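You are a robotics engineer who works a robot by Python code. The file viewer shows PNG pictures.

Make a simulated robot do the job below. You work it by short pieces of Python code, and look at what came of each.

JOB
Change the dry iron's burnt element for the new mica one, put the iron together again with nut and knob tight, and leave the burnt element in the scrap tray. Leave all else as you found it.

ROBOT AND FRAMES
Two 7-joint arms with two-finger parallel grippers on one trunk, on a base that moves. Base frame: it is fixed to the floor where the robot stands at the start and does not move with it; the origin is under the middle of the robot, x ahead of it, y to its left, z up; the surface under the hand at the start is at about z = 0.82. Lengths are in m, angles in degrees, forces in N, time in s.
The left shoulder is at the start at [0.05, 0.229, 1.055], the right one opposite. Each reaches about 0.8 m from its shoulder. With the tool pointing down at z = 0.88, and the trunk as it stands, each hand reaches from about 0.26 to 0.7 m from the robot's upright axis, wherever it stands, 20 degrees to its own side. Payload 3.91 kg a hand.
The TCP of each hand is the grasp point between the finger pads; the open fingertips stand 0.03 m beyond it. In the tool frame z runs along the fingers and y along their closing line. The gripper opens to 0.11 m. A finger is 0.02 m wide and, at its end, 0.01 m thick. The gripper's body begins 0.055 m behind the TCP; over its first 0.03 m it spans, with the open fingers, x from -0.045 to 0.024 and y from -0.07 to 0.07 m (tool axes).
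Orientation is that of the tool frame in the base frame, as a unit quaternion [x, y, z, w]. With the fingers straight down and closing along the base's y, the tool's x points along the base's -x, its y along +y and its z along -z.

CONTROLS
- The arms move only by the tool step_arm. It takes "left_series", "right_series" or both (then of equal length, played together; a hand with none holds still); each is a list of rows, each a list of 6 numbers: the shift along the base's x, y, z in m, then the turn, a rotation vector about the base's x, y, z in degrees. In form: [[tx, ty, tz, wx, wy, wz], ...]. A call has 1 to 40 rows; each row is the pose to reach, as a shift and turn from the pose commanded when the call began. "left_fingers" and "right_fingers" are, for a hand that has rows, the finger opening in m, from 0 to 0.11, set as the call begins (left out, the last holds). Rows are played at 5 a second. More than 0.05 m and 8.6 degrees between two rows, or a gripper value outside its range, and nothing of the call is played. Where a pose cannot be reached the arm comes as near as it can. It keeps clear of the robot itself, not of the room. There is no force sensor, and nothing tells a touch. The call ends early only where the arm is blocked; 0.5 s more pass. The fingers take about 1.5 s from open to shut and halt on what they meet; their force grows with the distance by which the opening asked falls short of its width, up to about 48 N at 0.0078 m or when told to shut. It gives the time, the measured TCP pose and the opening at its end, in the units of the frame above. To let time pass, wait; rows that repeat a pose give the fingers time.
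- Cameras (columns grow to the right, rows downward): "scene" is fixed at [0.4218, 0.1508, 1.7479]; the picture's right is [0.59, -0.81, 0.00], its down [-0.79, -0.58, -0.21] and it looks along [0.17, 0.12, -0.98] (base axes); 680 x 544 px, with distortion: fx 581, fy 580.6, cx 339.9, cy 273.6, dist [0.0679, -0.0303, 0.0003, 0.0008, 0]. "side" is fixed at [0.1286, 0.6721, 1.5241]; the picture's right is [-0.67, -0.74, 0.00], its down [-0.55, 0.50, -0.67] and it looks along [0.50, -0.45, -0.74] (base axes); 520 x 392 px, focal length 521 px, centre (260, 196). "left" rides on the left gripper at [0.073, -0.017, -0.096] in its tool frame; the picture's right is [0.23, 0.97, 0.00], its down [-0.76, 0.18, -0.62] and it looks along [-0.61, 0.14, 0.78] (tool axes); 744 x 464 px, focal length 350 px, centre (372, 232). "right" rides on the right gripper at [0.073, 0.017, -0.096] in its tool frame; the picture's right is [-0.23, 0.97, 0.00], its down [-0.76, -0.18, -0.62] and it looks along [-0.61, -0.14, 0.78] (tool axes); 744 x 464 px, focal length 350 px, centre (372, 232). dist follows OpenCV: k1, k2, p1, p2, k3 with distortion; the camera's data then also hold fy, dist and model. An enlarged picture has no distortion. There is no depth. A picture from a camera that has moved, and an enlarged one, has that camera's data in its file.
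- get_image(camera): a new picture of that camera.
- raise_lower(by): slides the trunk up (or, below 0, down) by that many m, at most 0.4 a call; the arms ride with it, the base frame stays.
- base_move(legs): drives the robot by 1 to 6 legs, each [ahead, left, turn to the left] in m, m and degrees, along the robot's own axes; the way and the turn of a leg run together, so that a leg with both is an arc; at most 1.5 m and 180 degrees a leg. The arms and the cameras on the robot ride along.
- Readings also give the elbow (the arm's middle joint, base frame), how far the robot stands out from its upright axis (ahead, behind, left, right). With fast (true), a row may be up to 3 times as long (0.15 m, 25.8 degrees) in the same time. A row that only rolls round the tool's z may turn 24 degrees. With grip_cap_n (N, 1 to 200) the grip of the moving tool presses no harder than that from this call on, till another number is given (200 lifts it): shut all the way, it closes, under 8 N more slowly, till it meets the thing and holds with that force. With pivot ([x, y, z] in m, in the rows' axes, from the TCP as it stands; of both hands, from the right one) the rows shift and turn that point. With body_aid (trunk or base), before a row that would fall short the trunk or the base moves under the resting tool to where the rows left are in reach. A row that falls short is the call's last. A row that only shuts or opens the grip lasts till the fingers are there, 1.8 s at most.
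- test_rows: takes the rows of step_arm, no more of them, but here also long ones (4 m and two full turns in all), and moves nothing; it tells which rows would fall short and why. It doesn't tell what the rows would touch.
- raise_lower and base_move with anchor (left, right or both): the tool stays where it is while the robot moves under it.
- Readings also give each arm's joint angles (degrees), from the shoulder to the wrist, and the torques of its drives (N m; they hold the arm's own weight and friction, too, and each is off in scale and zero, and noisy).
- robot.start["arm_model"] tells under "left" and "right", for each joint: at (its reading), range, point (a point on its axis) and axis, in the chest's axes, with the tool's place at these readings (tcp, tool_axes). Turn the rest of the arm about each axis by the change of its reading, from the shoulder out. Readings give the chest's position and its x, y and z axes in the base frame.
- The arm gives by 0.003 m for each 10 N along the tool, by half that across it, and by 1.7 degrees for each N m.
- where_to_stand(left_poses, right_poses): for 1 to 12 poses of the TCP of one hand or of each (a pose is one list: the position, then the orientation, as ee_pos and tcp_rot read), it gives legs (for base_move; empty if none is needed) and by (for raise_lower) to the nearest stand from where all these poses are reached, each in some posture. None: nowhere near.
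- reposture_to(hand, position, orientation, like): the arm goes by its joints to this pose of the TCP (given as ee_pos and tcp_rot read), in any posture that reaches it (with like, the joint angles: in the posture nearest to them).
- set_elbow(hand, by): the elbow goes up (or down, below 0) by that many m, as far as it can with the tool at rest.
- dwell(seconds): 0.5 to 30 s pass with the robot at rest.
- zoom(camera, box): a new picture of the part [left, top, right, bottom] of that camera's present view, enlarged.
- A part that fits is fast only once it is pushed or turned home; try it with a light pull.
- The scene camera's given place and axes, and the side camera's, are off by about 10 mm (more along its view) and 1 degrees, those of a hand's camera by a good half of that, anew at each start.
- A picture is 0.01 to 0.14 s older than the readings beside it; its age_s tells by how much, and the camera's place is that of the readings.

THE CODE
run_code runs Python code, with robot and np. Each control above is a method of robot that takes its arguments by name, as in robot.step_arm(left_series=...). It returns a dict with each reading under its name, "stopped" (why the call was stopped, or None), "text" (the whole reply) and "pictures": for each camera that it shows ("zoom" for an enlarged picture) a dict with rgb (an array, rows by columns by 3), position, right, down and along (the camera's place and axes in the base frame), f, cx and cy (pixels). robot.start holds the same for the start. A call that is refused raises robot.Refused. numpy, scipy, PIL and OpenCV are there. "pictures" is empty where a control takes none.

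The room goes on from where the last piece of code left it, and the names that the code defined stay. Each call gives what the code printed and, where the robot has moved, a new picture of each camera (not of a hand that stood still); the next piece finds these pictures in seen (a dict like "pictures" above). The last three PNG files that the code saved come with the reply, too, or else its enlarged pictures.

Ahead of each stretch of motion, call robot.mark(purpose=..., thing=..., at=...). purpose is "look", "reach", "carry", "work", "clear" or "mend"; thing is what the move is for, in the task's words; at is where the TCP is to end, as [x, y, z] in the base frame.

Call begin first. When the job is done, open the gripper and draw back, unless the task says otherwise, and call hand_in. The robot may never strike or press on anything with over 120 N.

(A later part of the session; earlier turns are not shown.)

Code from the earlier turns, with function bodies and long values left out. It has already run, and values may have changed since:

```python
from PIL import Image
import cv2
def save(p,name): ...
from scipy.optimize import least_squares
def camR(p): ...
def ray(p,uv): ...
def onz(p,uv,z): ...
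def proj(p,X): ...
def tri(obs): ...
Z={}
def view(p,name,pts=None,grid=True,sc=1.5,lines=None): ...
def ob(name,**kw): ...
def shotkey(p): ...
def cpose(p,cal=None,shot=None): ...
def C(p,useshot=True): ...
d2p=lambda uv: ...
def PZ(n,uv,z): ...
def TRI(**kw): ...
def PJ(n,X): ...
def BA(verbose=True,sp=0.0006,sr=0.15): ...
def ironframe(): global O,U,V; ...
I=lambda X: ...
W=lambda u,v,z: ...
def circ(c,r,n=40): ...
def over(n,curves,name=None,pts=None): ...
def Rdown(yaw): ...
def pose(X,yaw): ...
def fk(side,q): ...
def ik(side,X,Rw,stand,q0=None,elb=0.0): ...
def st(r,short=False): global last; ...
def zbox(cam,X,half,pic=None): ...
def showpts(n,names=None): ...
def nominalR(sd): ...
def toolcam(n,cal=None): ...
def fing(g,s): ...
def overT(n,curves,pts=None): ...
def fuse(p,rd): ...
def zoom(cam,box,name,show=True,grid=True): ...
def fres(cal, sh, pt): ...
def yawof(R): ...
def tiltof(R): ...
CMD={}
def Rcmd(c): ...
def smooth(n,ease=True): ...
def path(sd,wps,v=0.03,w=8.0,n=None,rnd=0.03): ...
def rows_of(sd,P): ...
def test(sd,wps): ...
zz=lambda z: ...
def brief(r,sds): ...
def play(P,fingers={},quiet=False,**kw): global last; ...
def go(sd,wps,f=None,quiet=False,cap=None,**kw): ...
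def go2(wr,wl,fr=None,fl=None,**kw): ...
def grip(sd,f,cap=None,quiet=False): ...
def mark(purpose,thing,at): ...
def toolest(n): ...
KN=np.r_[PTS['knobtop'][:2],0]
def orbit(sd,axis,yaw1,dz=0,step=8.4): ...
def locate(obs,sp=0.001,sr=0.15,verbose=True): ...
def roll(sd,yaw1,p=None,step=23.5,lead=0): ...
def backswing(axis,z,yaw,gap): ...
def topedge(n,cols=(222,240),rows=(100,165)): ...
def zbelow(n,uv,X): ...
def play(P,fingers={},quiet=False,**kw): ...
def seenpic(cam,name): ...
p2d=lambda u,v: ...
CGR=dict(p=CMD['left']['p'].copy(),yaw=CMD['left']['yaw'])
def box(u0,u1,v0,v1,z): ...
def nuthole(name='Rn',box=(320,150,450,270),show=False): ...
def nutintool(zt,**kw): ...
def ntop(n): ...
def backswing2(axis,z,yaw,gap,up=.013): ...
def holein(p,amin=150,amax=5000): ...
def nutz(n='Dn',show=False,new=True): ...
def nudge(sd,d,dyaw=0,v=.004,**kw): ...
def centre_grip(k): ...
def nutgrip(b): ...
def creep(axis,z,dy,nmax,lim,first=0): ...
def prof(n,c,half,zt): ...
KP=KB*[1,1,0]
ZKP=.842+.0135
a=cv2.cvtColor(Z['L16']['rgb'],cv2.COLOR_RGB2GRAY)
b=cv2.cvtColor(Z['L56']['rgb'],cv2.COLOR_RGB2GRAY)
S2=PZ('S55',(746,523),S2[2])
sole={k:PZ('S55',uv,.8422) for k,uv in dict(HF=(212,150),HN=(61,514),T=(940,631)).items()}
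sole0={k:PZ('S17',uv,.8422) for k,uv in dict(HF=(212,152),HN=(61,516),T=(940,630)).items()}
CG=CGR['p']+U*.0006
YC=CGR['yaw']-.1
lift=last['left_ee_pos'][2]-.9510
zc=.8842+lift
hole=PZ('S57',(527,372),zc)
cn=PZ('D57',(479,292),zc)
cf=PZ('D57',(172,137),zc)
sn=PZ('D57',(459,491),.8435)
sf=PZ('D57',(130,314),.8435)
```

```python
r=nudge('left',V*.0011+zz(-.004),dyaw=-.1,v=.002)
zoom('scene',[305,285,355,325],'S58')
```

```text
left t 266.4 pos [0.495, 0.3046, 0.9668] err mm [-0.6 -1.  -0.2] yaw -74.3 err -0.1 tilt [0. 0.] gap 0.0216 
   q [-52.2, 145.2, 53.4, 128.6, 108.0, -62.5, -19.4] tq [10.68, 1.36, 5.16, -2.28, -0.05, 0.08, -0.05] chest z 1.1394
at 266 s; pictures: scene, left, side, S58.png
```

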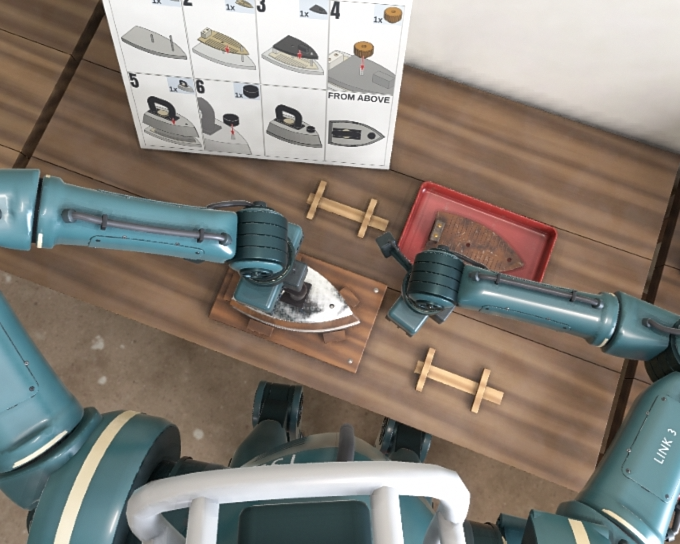

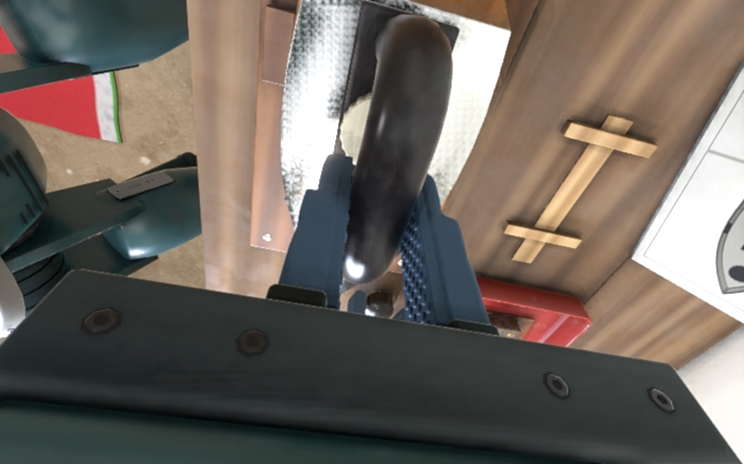

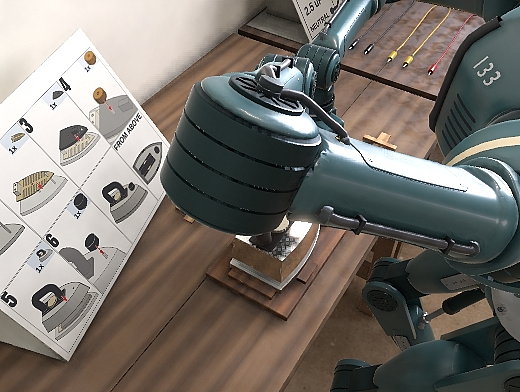

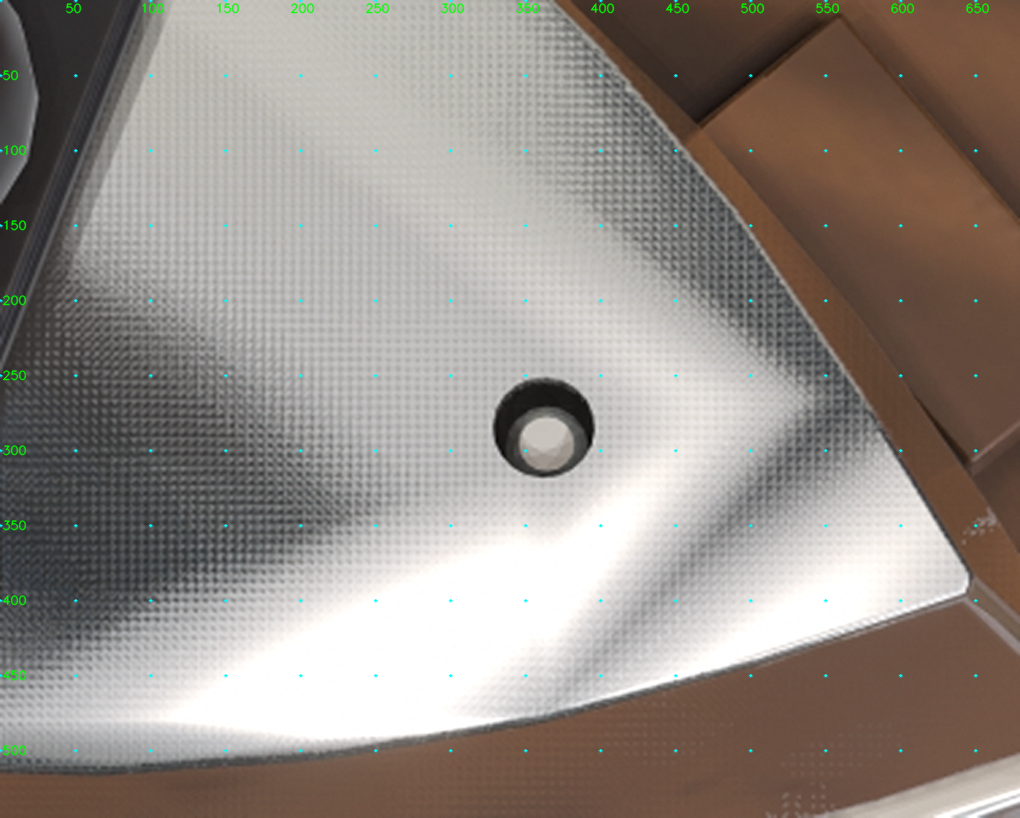

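```python
c=CMD['left'];p0=c['p']+np.array([-.0004,-.0003,0])
r=play({'left':[np.r_[p0+zz(-z),c['yaw']] for z in(.0005,.002,.0035,.005,.007,.009)]})
zoom('scene',[305,285,355,325],'S59')
```

```text
left t 267.9 pos [0.4951, 0.3047, 0.959] err mm [-0.1 -0.6  1. ] yaw -74.3 err -0.1 tilt [-0.09  0.07] gap 0.0216 
   q [-53.3, 145.9, 52.5, 128.8, 106.4, -61.2, -18.4] tq [11.03, 0.91, 5.55, -2.56, 0.0, 0.03, 0.01] chest z 1.1394
at 268 s; pictures: scene, left, side, S59.png
```

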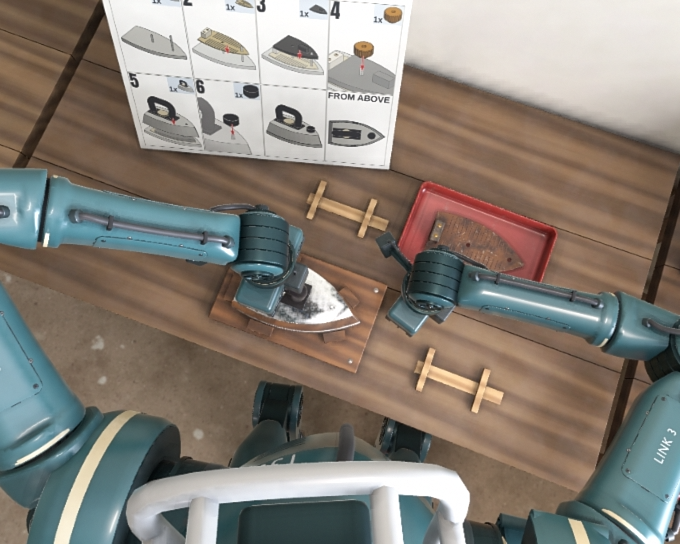

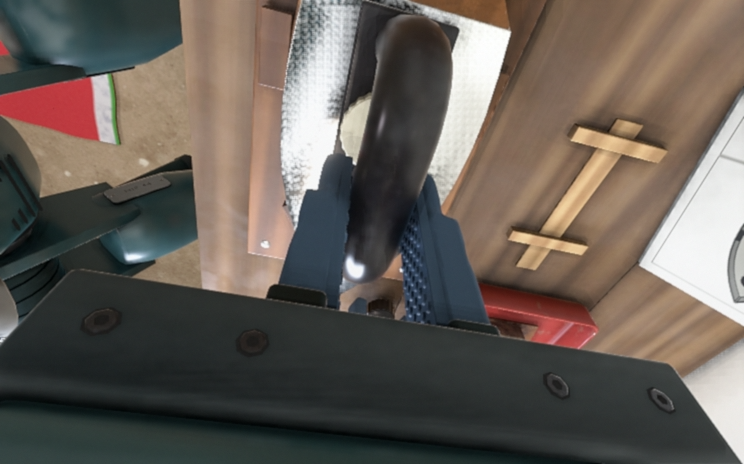

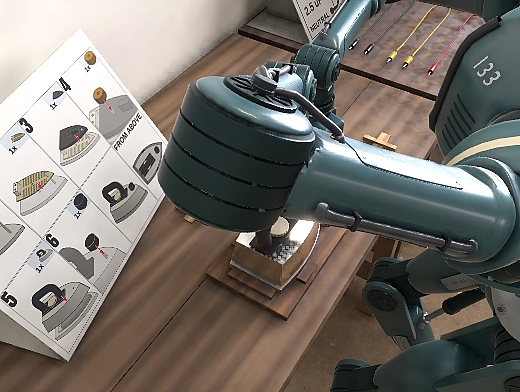

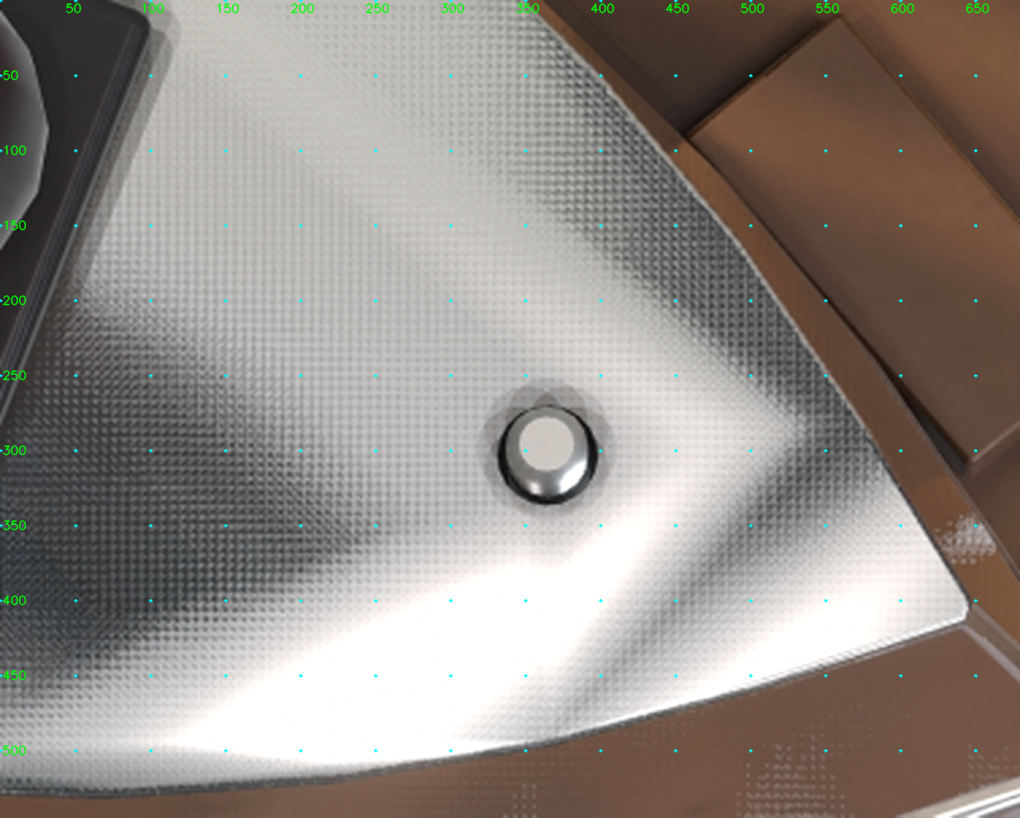

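```python
print(CMD)
zoom('side',[215,150,345,305],'pre1',True)
zoom('scene',[222,235,372,345],'pre2',True)
```

```text
{'right': {'p': array([0.5992, 0.1301, 0.8595]), 'yaw': 268.0, 'tilt': array([0., 0., 0.])}, 'left': {'p': array([0.4952, 0.3053, 0.958 ]), 'yaw': -74.30247089025498, 'tilt': array([0., 0., 0.])}}
at 268 s; pictures: pre1.png, pre2.png
```

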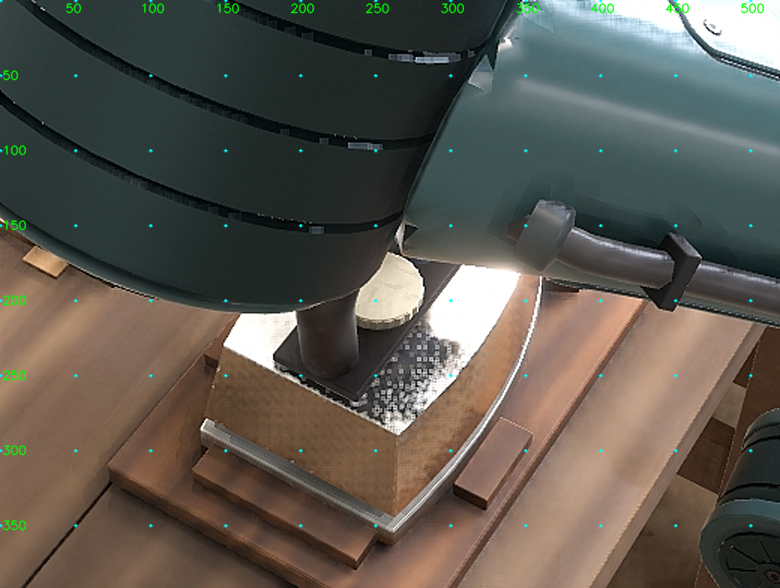

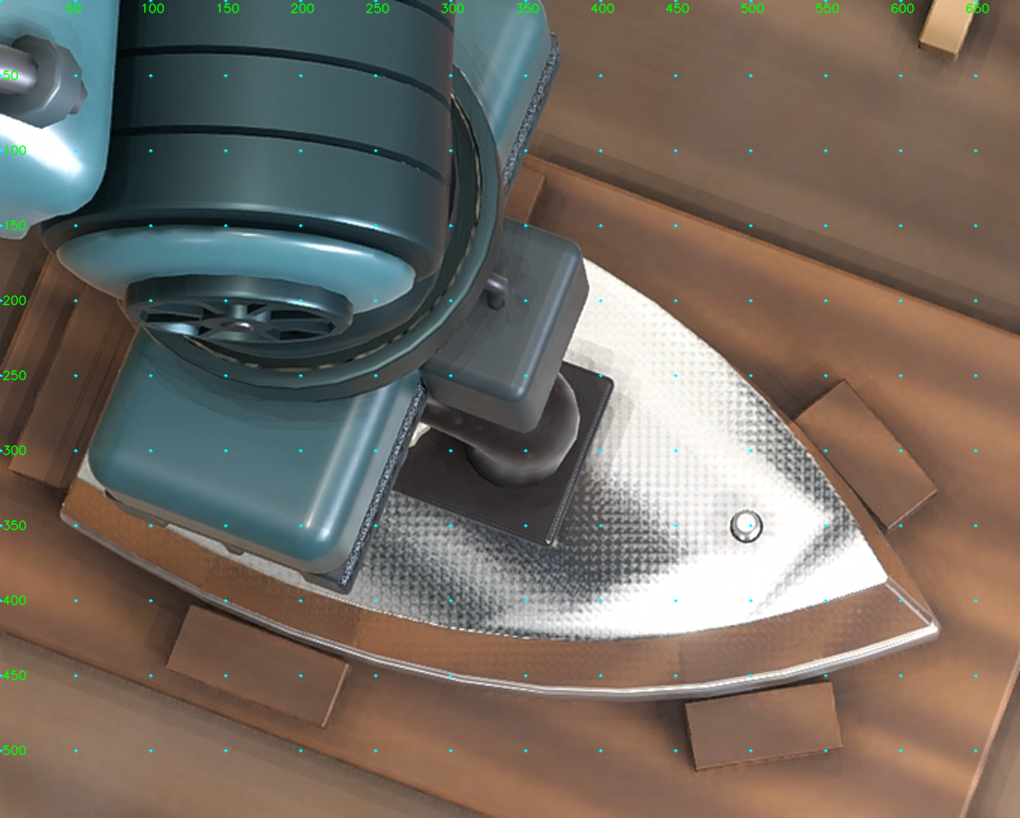

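```python
mark('carry','cover',CMD['left']['p']+zz(-.0088))
r=nudge('left',zz(-.0088),v=.002)
zoom('side',[215,215,325,305],'cs1',True)
zoom('scene',[222,235,372,345],'cs2',True)
```

```text
left t 269.2 pos [0.4955, 0.3034, 0.9517] err mm [ 0.3 -1.9  2.5] yaw -74.3 err -0.1 tilt [0.07 0.09] gap 0.0216 
   q [-54.1, 146.3, 51.8, 128.7, 105.1, -60.2, -17.8] tq [9.83, 1.03, 4.42, -2.27, -0.25, 0.32, 0.06] chest z 1.1395
at 269 s; pictures: scene, left, side, cs1.png, cs2.png
```

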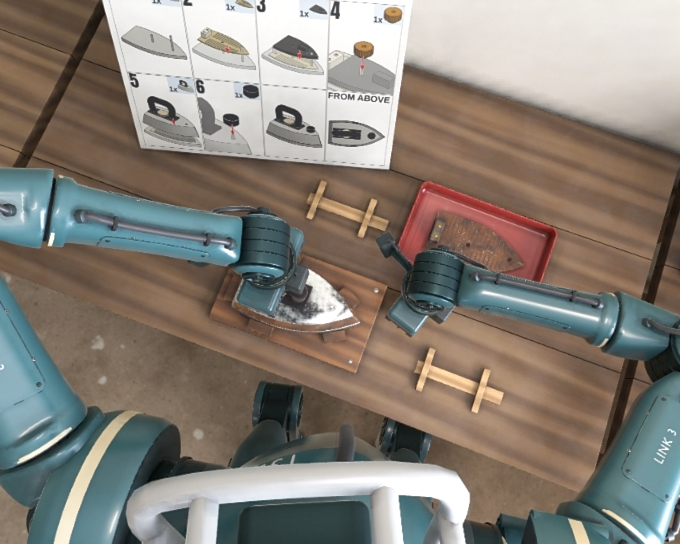

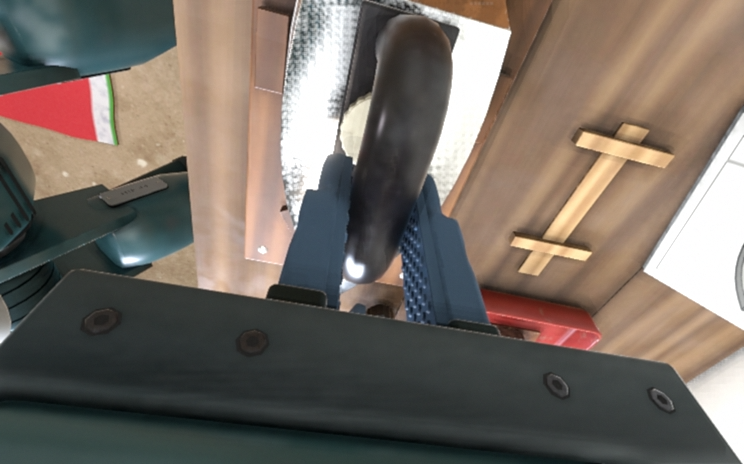

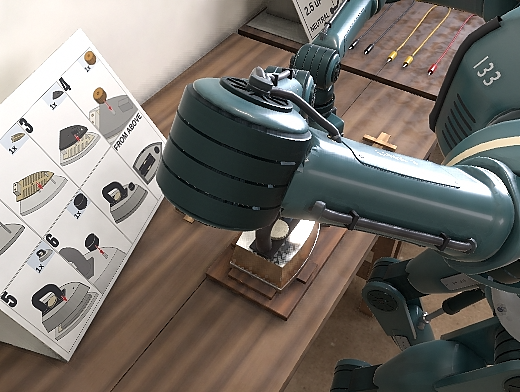

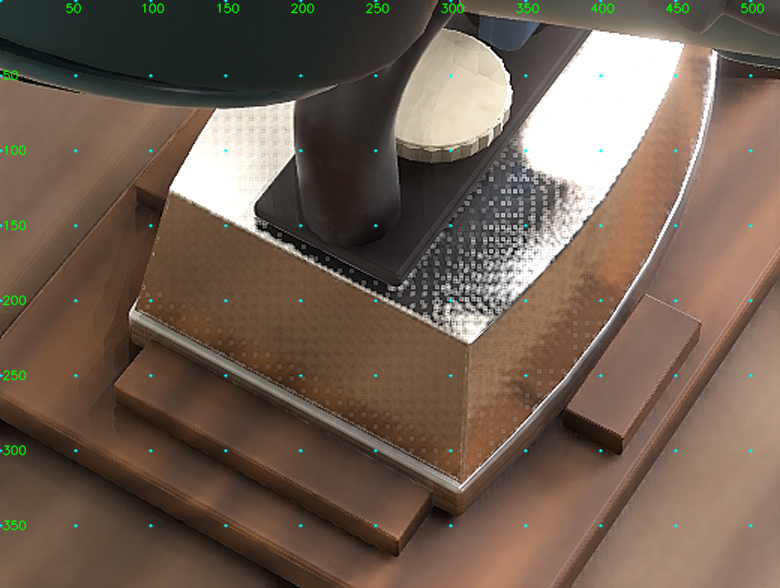

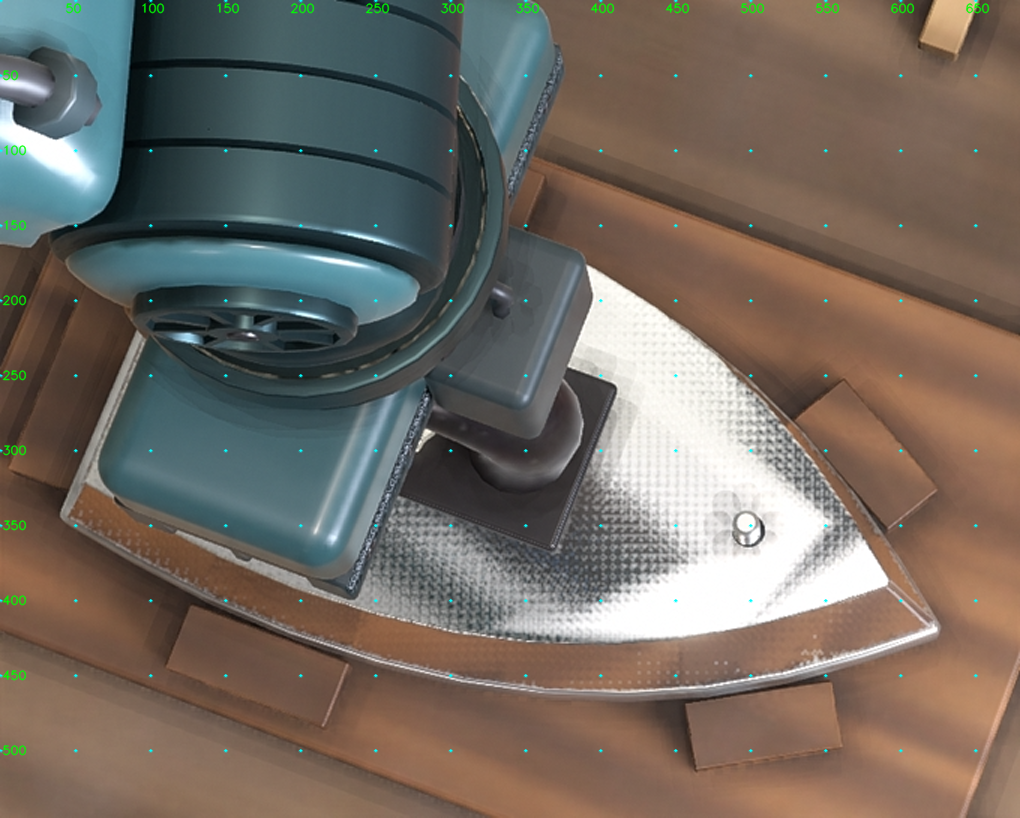

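```python
from PIL import Image
import cv2
def rewarp(src,dst):
    a=Z[src];b=Z[dst];s=b['f']/a['f']
    M=np.array([[s,0,b['cx']-s*a['cx']],[0,s,b['cy']-s*a['cy']]])
    return cv2.warpAffine(a['rgb'],M,b['rgb'].shape[1::-1],flags=cv2.INTER_CUBIC)
A=rewarp('D1a','cs1');B=Z['cs1']['rgb']
Image.fromarray(np.hstack([A,B])).resize((1560,588)).save('cmp.png')
Image.fromarray((A*.5+B*.5).astype('uint8')).resize((1040,784)).save('cmp2.png')
A=rewarp('S12','cs2');B=Z['cs2']['rgb']
Image.fromarray((A*.5+B*.5).astype('uint8')).resize((1020,818)).save('cmp3.png')
```

```text
at 269 s; pictures: cmp.png, cmp2.png, cmp3.png
```

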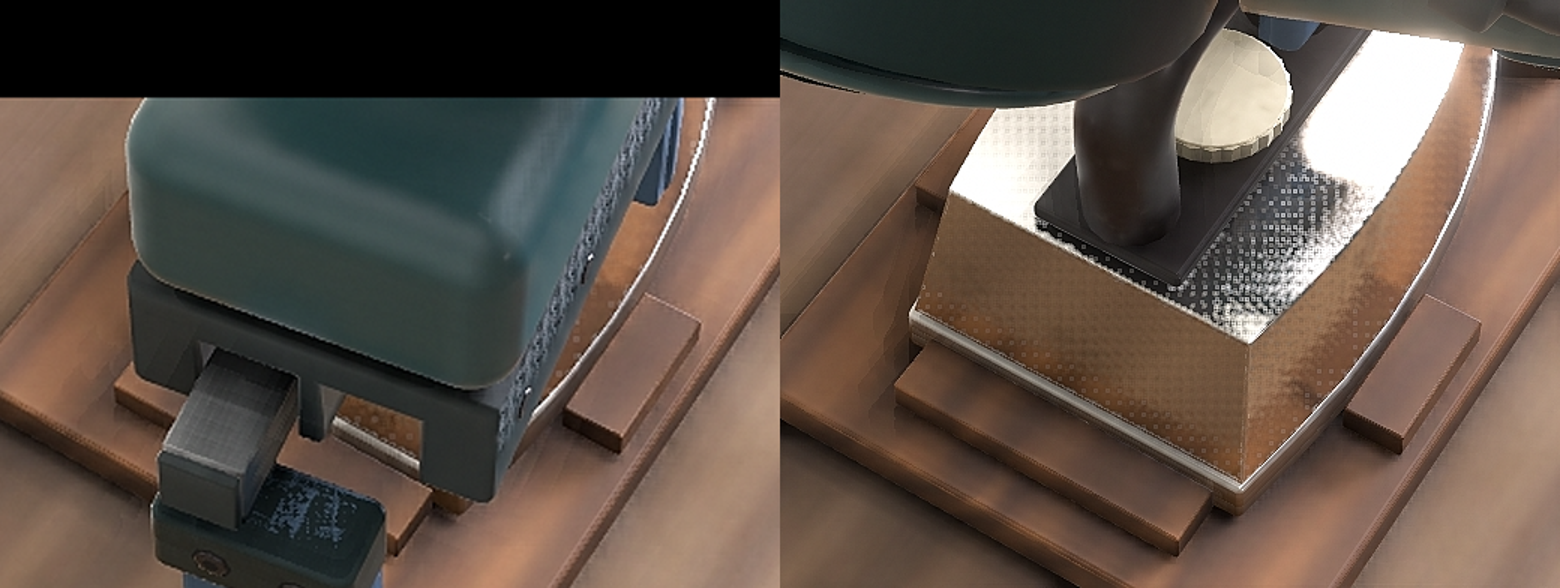

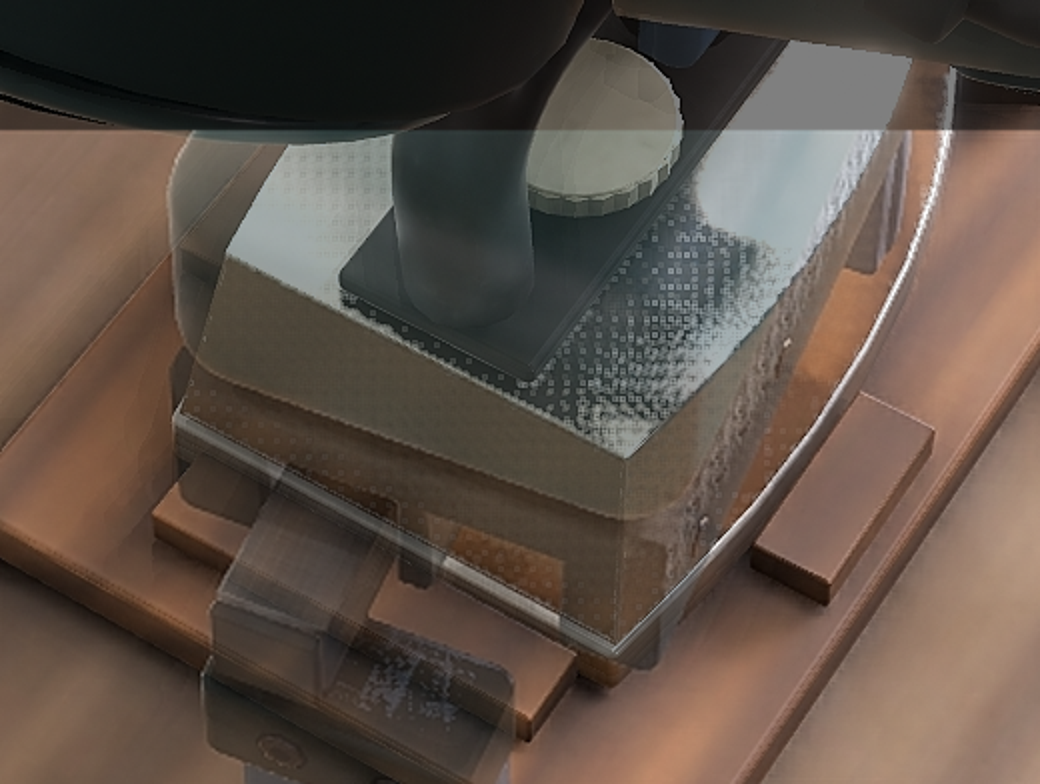

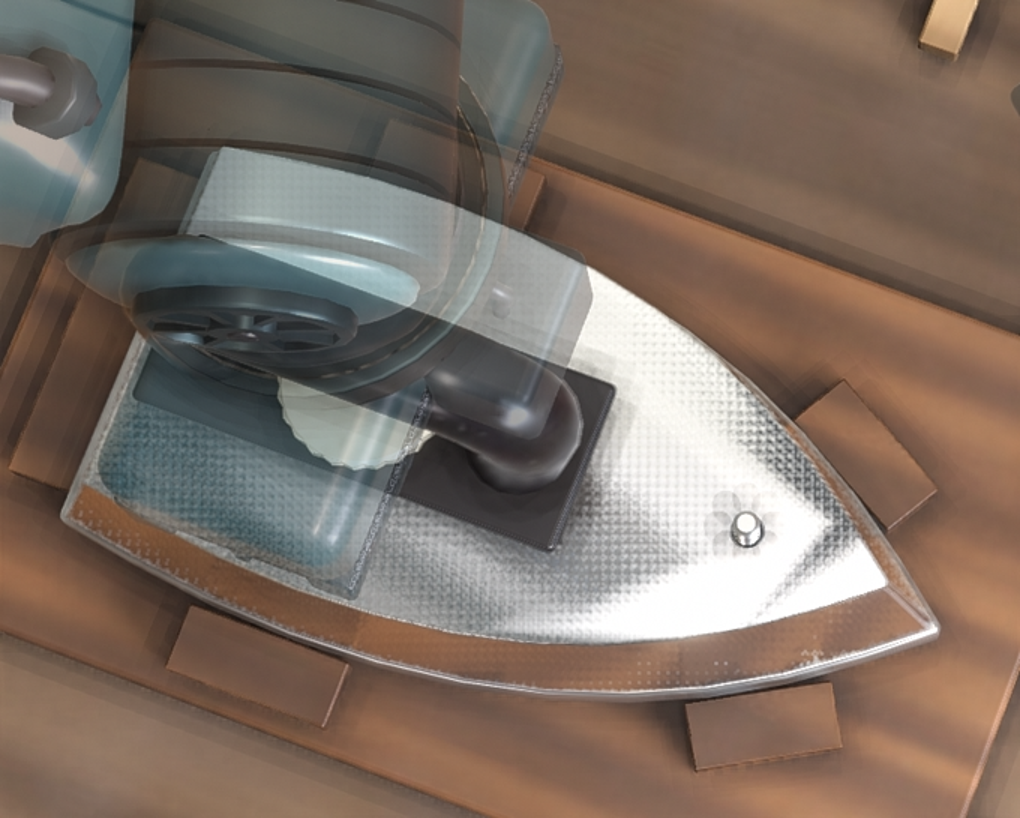

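```python
A=rewarp('D0a','cs1');B=Z['cs1']['rgb']
Image.fromarray(np.hstack([A,B])).resize((1560,588)).save('cmp.png')
Image.fromarray((A*.5+B*.5).astype('uint8')).resize((1040,784)).save('cmp2.png')
```

```text
at 269 s; pictures: cmp.png, cmp2.png
```

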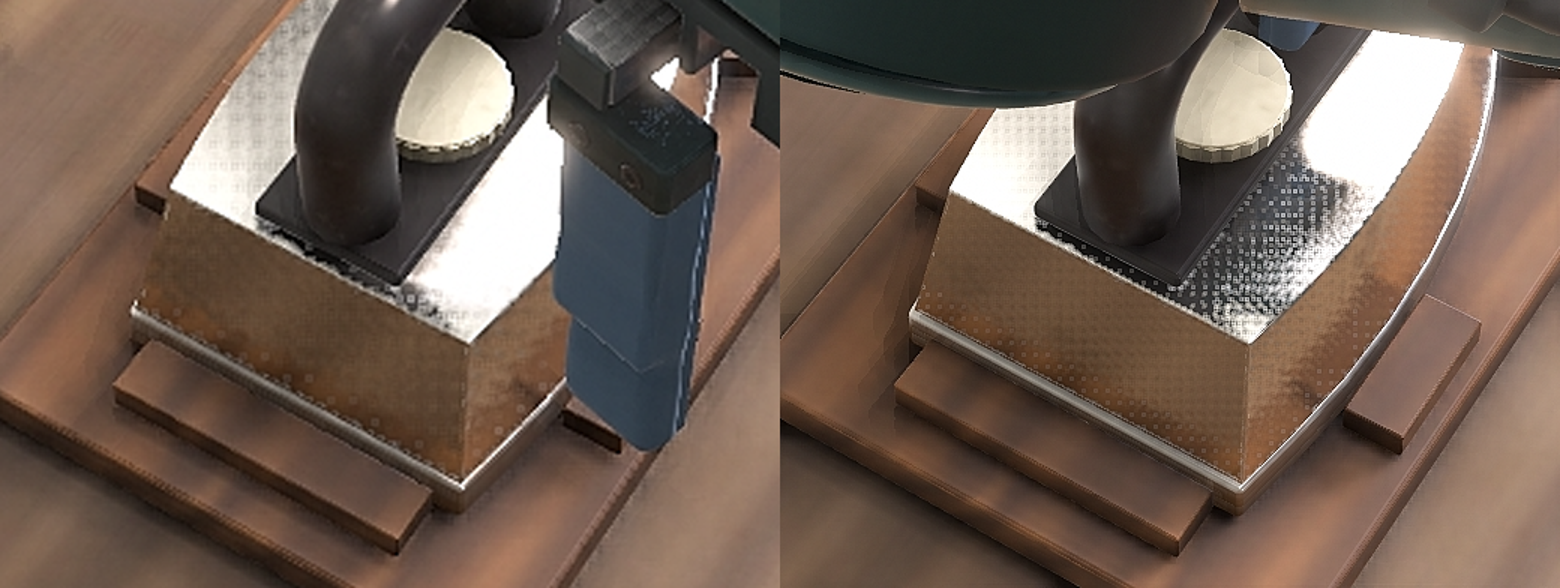

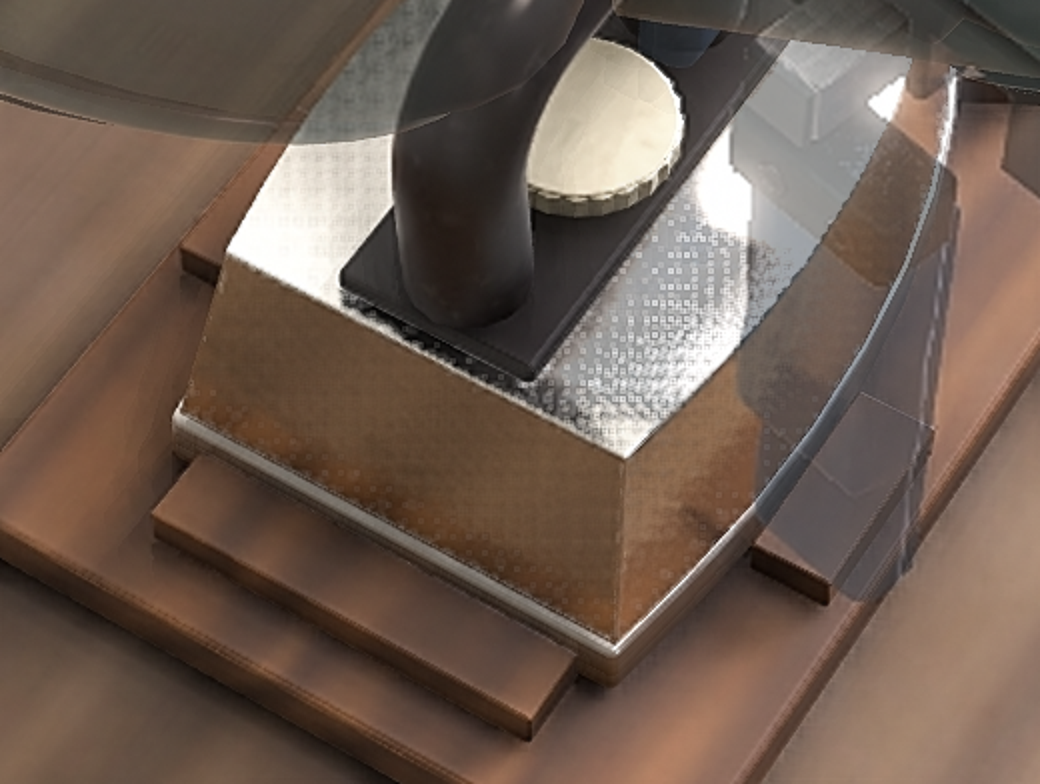

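```python
pl=CMD['left']['p'];yl=CMD['left']['yaw']
print(I(pl),W(-.2,0,1.0))
wl=[(pl+zz(.058),yl),(W(-.2,0,1.01),yl)]
test('left',wl)
print(KN,KP,ZKP)
zoom('right',[220,60,525,250],'Rk1',True)
```

```text
[0.0608 0.0006 0.9492] [0.4253 0.5566 1.    ]
every row is in reach
[0.5156 0.2272 0.    ] [0.5992 0.1301 0.    ] 0.8554999999999999
at 269 s; pictures: scene, side, Rk1.png
```

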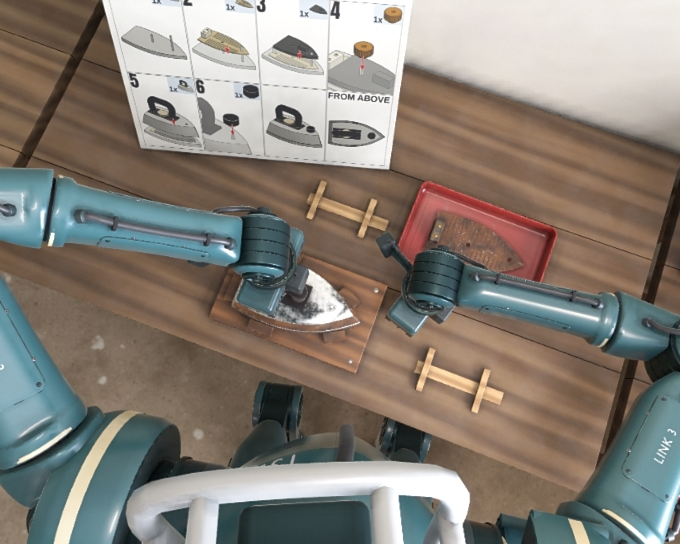

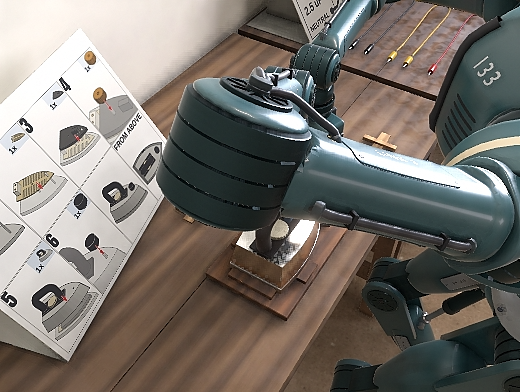

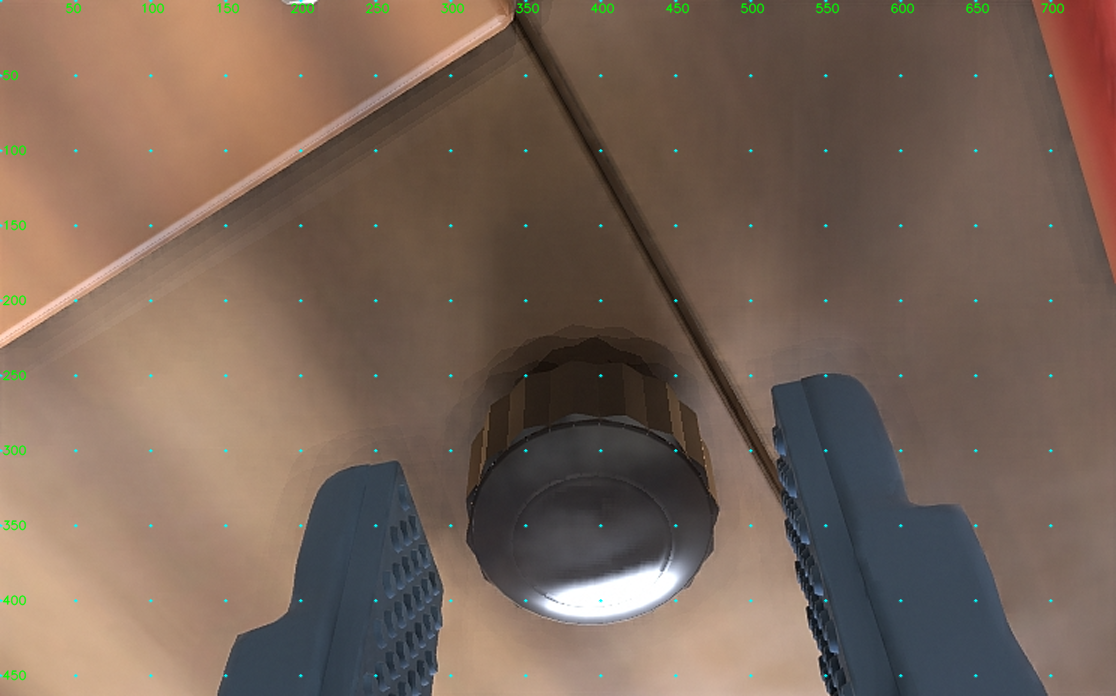

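```python
def tz(name,uv,z):
    o,d=ray(toolcam(name),d2p(uv));return o+d*(z-o[2])/d[2]
def circ(name,pts,z):
    P=np.array([tz(name,u,z)[:2] for u in pts])
    s=least_squares(lambda c:np.linalg.norm(P-c[:2],axis=1)-c[2],np.r_[P.mean(0),.01],x_scale=.001)
    return np.round(s.x*1000,2),np.round(np.abs(s.fun).max()*1000,2)
ring=[(515,541),(672,530),(595,475),(590,608),(540,495),(650,492),(650,585)]
for z in (.016,.0175,.019,.0205): print(z,circ('Rk1',ring,z))
print(last['right_ee_pos'] if 'right_ee_pos' in last else [k for k in last])
Image.fromarray(Z['R12']['rgb']).resize((1116,696)).save('old.png')
Image.fromarray(Z['R11']['rgb']).resize((1116,696)).save('old2.png')
```

```text
0.016 (array([ 2.61, -0.22,  8.71]), np.float64(0.2))
0.0175 (array([ 1.59, -0.4 ,  8.83]), np.float64(0.21))
0.019 (array([ 0.56, -0.58,  8.94]), np.float64(0.21))
0.0205 (array([-0.47, -0.75,  9.05]), np.float64(0.21))
[0.6002, 0.1294, 0.8604]
at 269 s; pictures: old.png, old2.png
```

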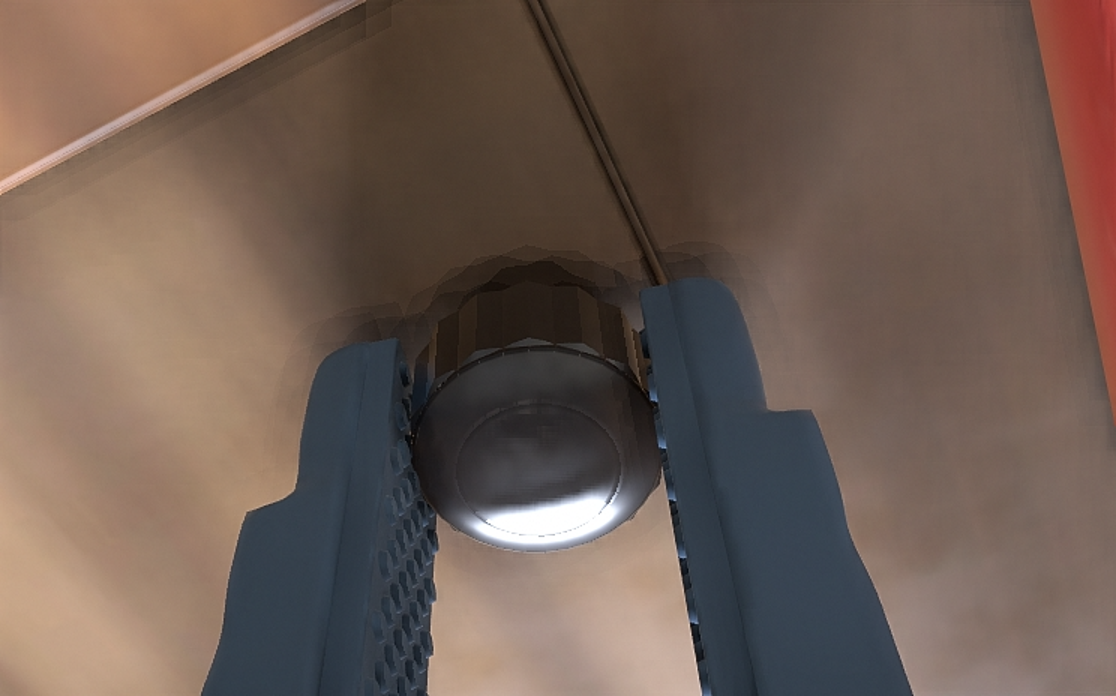

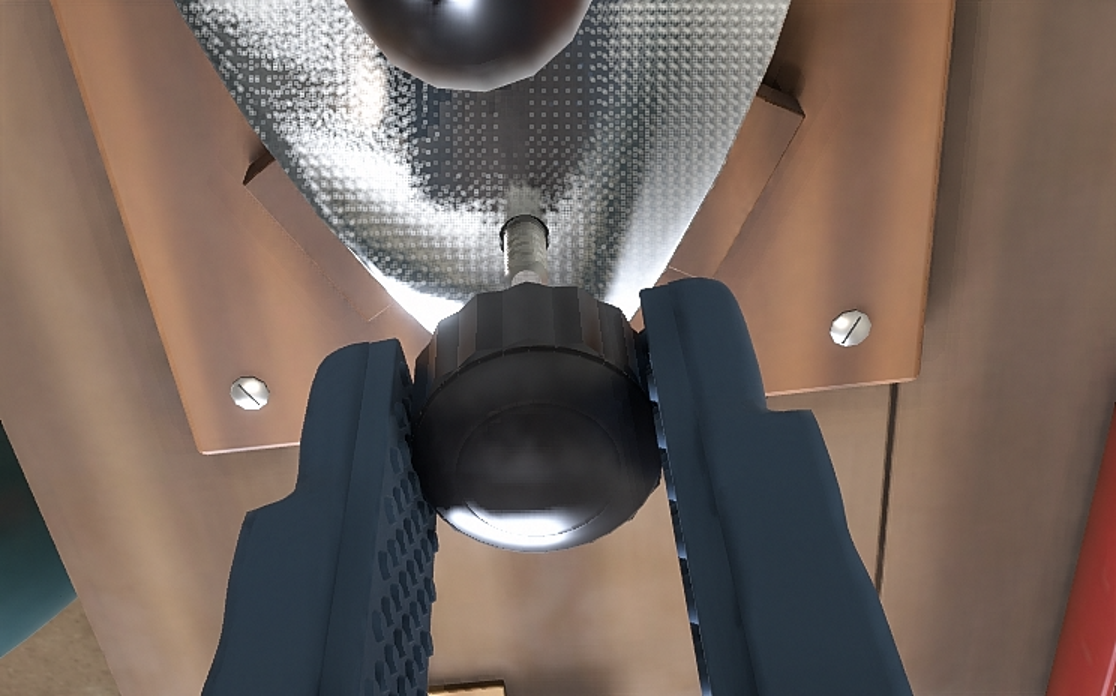

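```python
ring12=[(456,470),(622,462),(540,404),(540,537)]
for z in (.012,.013,.014): print(z,circ('R12',ring12,z))
def ringfit(name,c0,z0,r0=.0088):
    # fit a thin dark ring on the knob top
    g=cv2.GaussianBlur(Z[name]['rgb'].astype(float).mean(2),(0,0),.7);g=g-cv2.GaussianBlur(g,(0,0),3)
    cam=toolcam(name);R=np.c_[cam['right'],cam['down'],cam['along']];a=np.linspace(0,2*np.pi,180,endpoint=False)
    from scipy.ndimage import map_coordinates
    def sc(x):
        P=np.c_[x[0]+x[2]*np.cos(a),x[1]+x[2]*np.sin(a),np.full(len(a),z0)];c=(P-cam['position'])@R
        uv=c[:,:2]/c[:,2:]*cam['f']+[cam['cx'],cam['cy']]-.5
        return np.clip(map_coordinates(g,[uv[:,1],uv[:,0]],order=1),-3,3).mean()
    best=min(((sc([c0[0]+i,c0[1]+j,r0+k]),c0[0]+i,c0[1]+j,r0+k) for i in np.arange(-6e-4,6.1e-4,1e-4) for j in np.arange(-6e-4,6.1e-4,1e-4) for k in np.arange(-4e-4,4.1e-4,5e-5)))
    return best[0],np.round(np.array(best[1:])*1000,2)
c=circ('R12',ring12,.013)[0]/1000;print(ringfit('R12',c,.013,c[2]))
c=circ('Rk1',ring,.018)[0]/1000;print(ringfit('Rk1',c,.018,c[2]))
```

```text
0.012 (array([0.09, 0.19, 8.97]), np.float64(0.04))
0.013 (array([-0.64,  0.07,  9.05]), np.float64(0.04))
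0.014 (array([-1.37, -0.05,  9.13]), np.float64(0.04))
(np.float64(-2.5940190572887074), array([-0.54, -0.03,  8.8 ]))
(np.float64(-2.0644841644890377), array([ 1.14, -0.76,  8.76]))
at 269 s; pictures: none, as the robot has not moved
```

```python
mark('clear','cover',W(-.2,0,1.01))
grip('left',.05)
go('left',wl,v=.035,rnd=.025)
mark('reach','knob',KP+zz(ZKP))
go('right',[(KP+zz(ZKP),268)],v=.003)
zoom('right',[220,60,525,250],'Rk2',True)
c=np.array([.0005,-.0005]);print(ringfit('Rk2',c,.0135,.0088))
zoom('scene',[222,235,372,345],'cs3',True)
```

```text
left t 270.0 pos [0.4967, 0.3054, 0.9493] err mm [1.5 0.1 0.1] yaw -74.3 err -0.0 tilt [0. 0.] gap 0.0496 
   q [-54.3, 146.4, 51.6, 128.6, 104.9, -60.1, -17.8] tq [9.97, 1.05, 4.6, -1.47, 0.0, 0.08, -0.03] chest z 1.1394
left t 272.6 pos [0.4253, 0.5574, 1.011] err mm [-0.   0.8  1. ] yaw -74.3 err -0.0 tilt [-0.05 -0.25] gap 0.0496 
   q [-34.7, 102.3, 40.4, 113.5, 101.3, -90.6, -67.7] tq [7.51, 8.35, 5.54, -1.36, -0.13, 0.04, 0.01] chest z 1.1383
right t 273.4 pos [0.6013, 0.1294, 0.8561] err mm [ 2.1 -0.7  0.6] yaw 268.0 err -0.1 tilt [-0.16  0.  ] gap 0.042 
   q [77.2, 30.4, -94.2, 116.0, 75.5, -85.4, -156.9] tq [9.65, -0.02, 3.88, 1.5, -0.17, 0.08, 0.05] chest z 1.1383
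(np.float64(-0.9506946036063372), array([ 1.1, -0.9,  8.7]))
at 273 s; pictures: scene, right, left, side, Rk2.png, cs3.png
```

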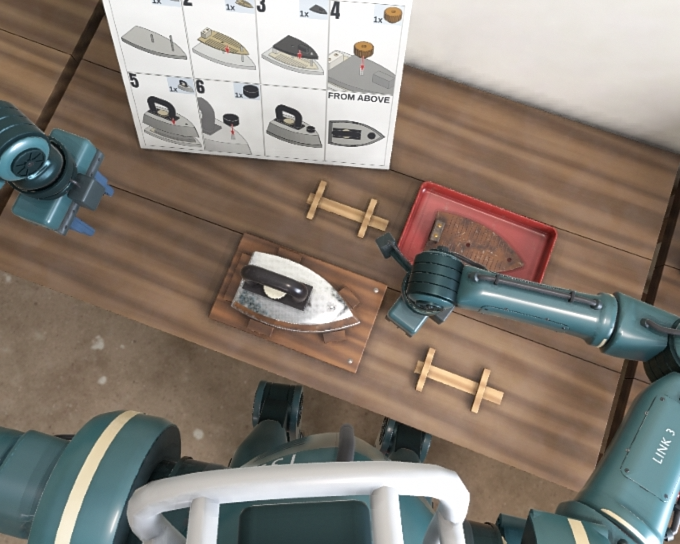

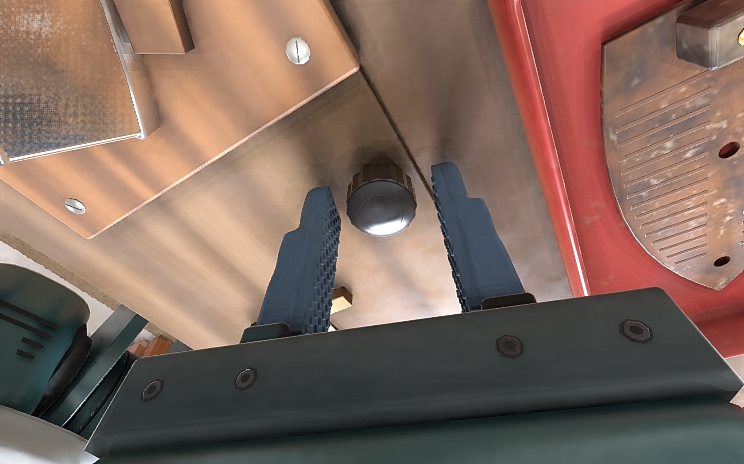

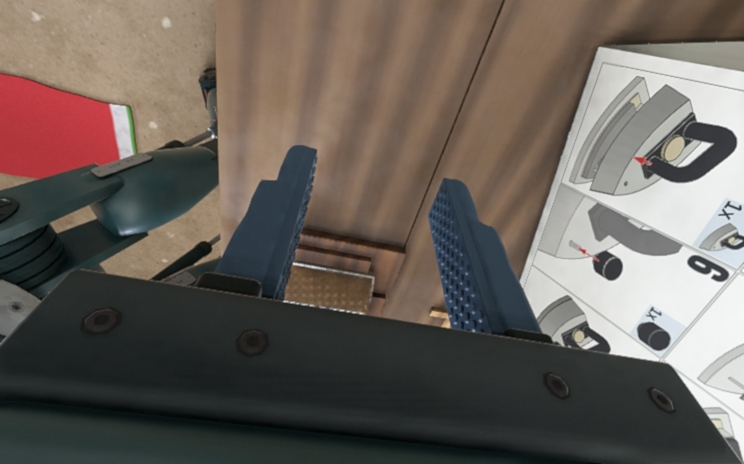

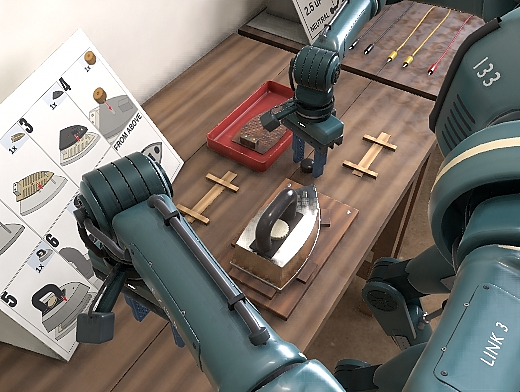

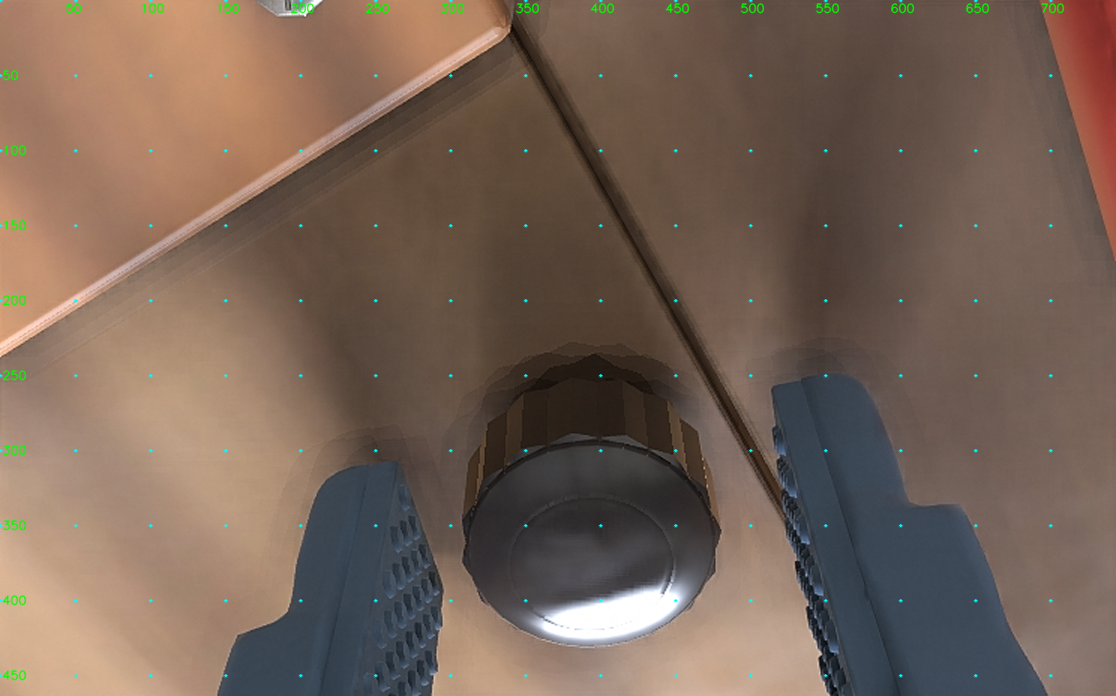

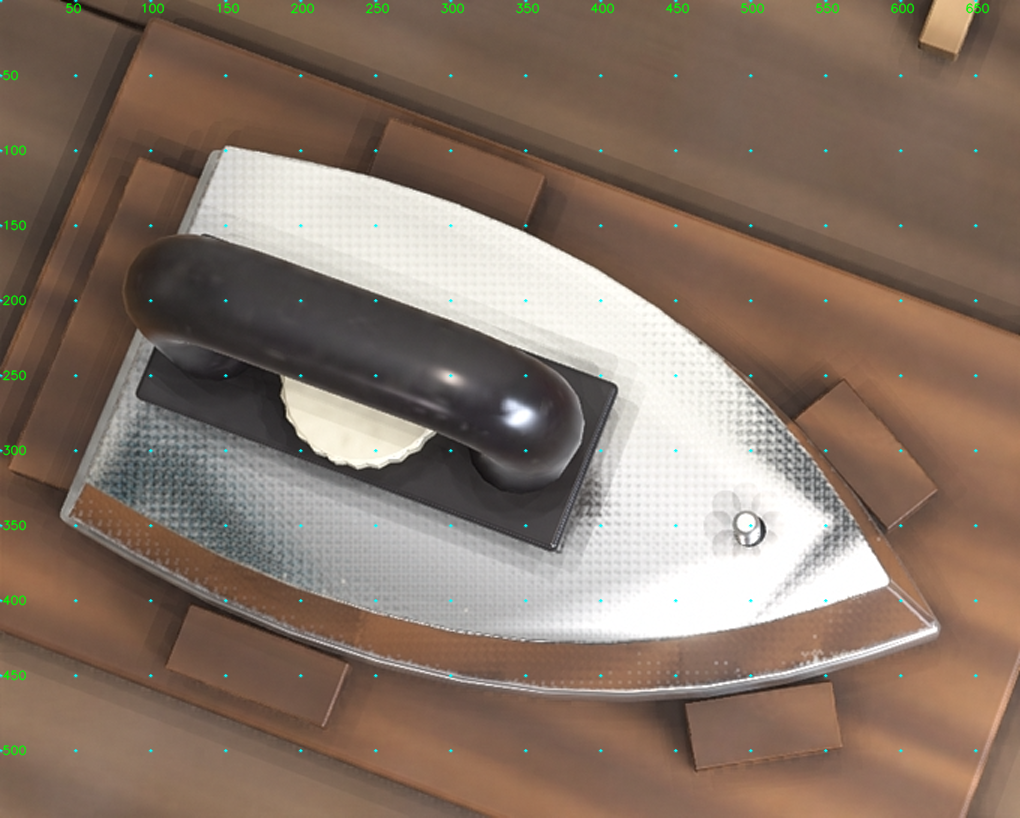

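```python
ring2=[(511,567),(674,556),(595,496),(590,630)]
for z in (.013,.014,.015): 
    c=circ('Rk2',ring2,z)[0]/1000;print(z,c*1000,ringfit('Rk2',c,z,.0088))
zoom('scene',[310,285,360,325],'st1',True)
print(PZ('cs3',(746,523),.8976),PZ('S12',(745,523),.8976),S2)
```

```text
0.013 [ 1.86 -0.61  8.87] (np.float64(-2.1286604471508888), array([ 1.76, -0.81,  8.65]))
0.014 [ 1.15 -0.73  8.95] (np.float64(-2.11354820641609), array([ 1.05, -0.93,  8.75]))
0.015 [ 0.44 -0.86  9.03] (np.float64(-2.1295477874434705), array([ 0.34, -1.06,  8.8 ]))
[0.5161 0.228  0.8976] [0.516  0.2282 0.8976] [0.5161 0.228  0.8975]
at 273 s; pictures: st1.png
```

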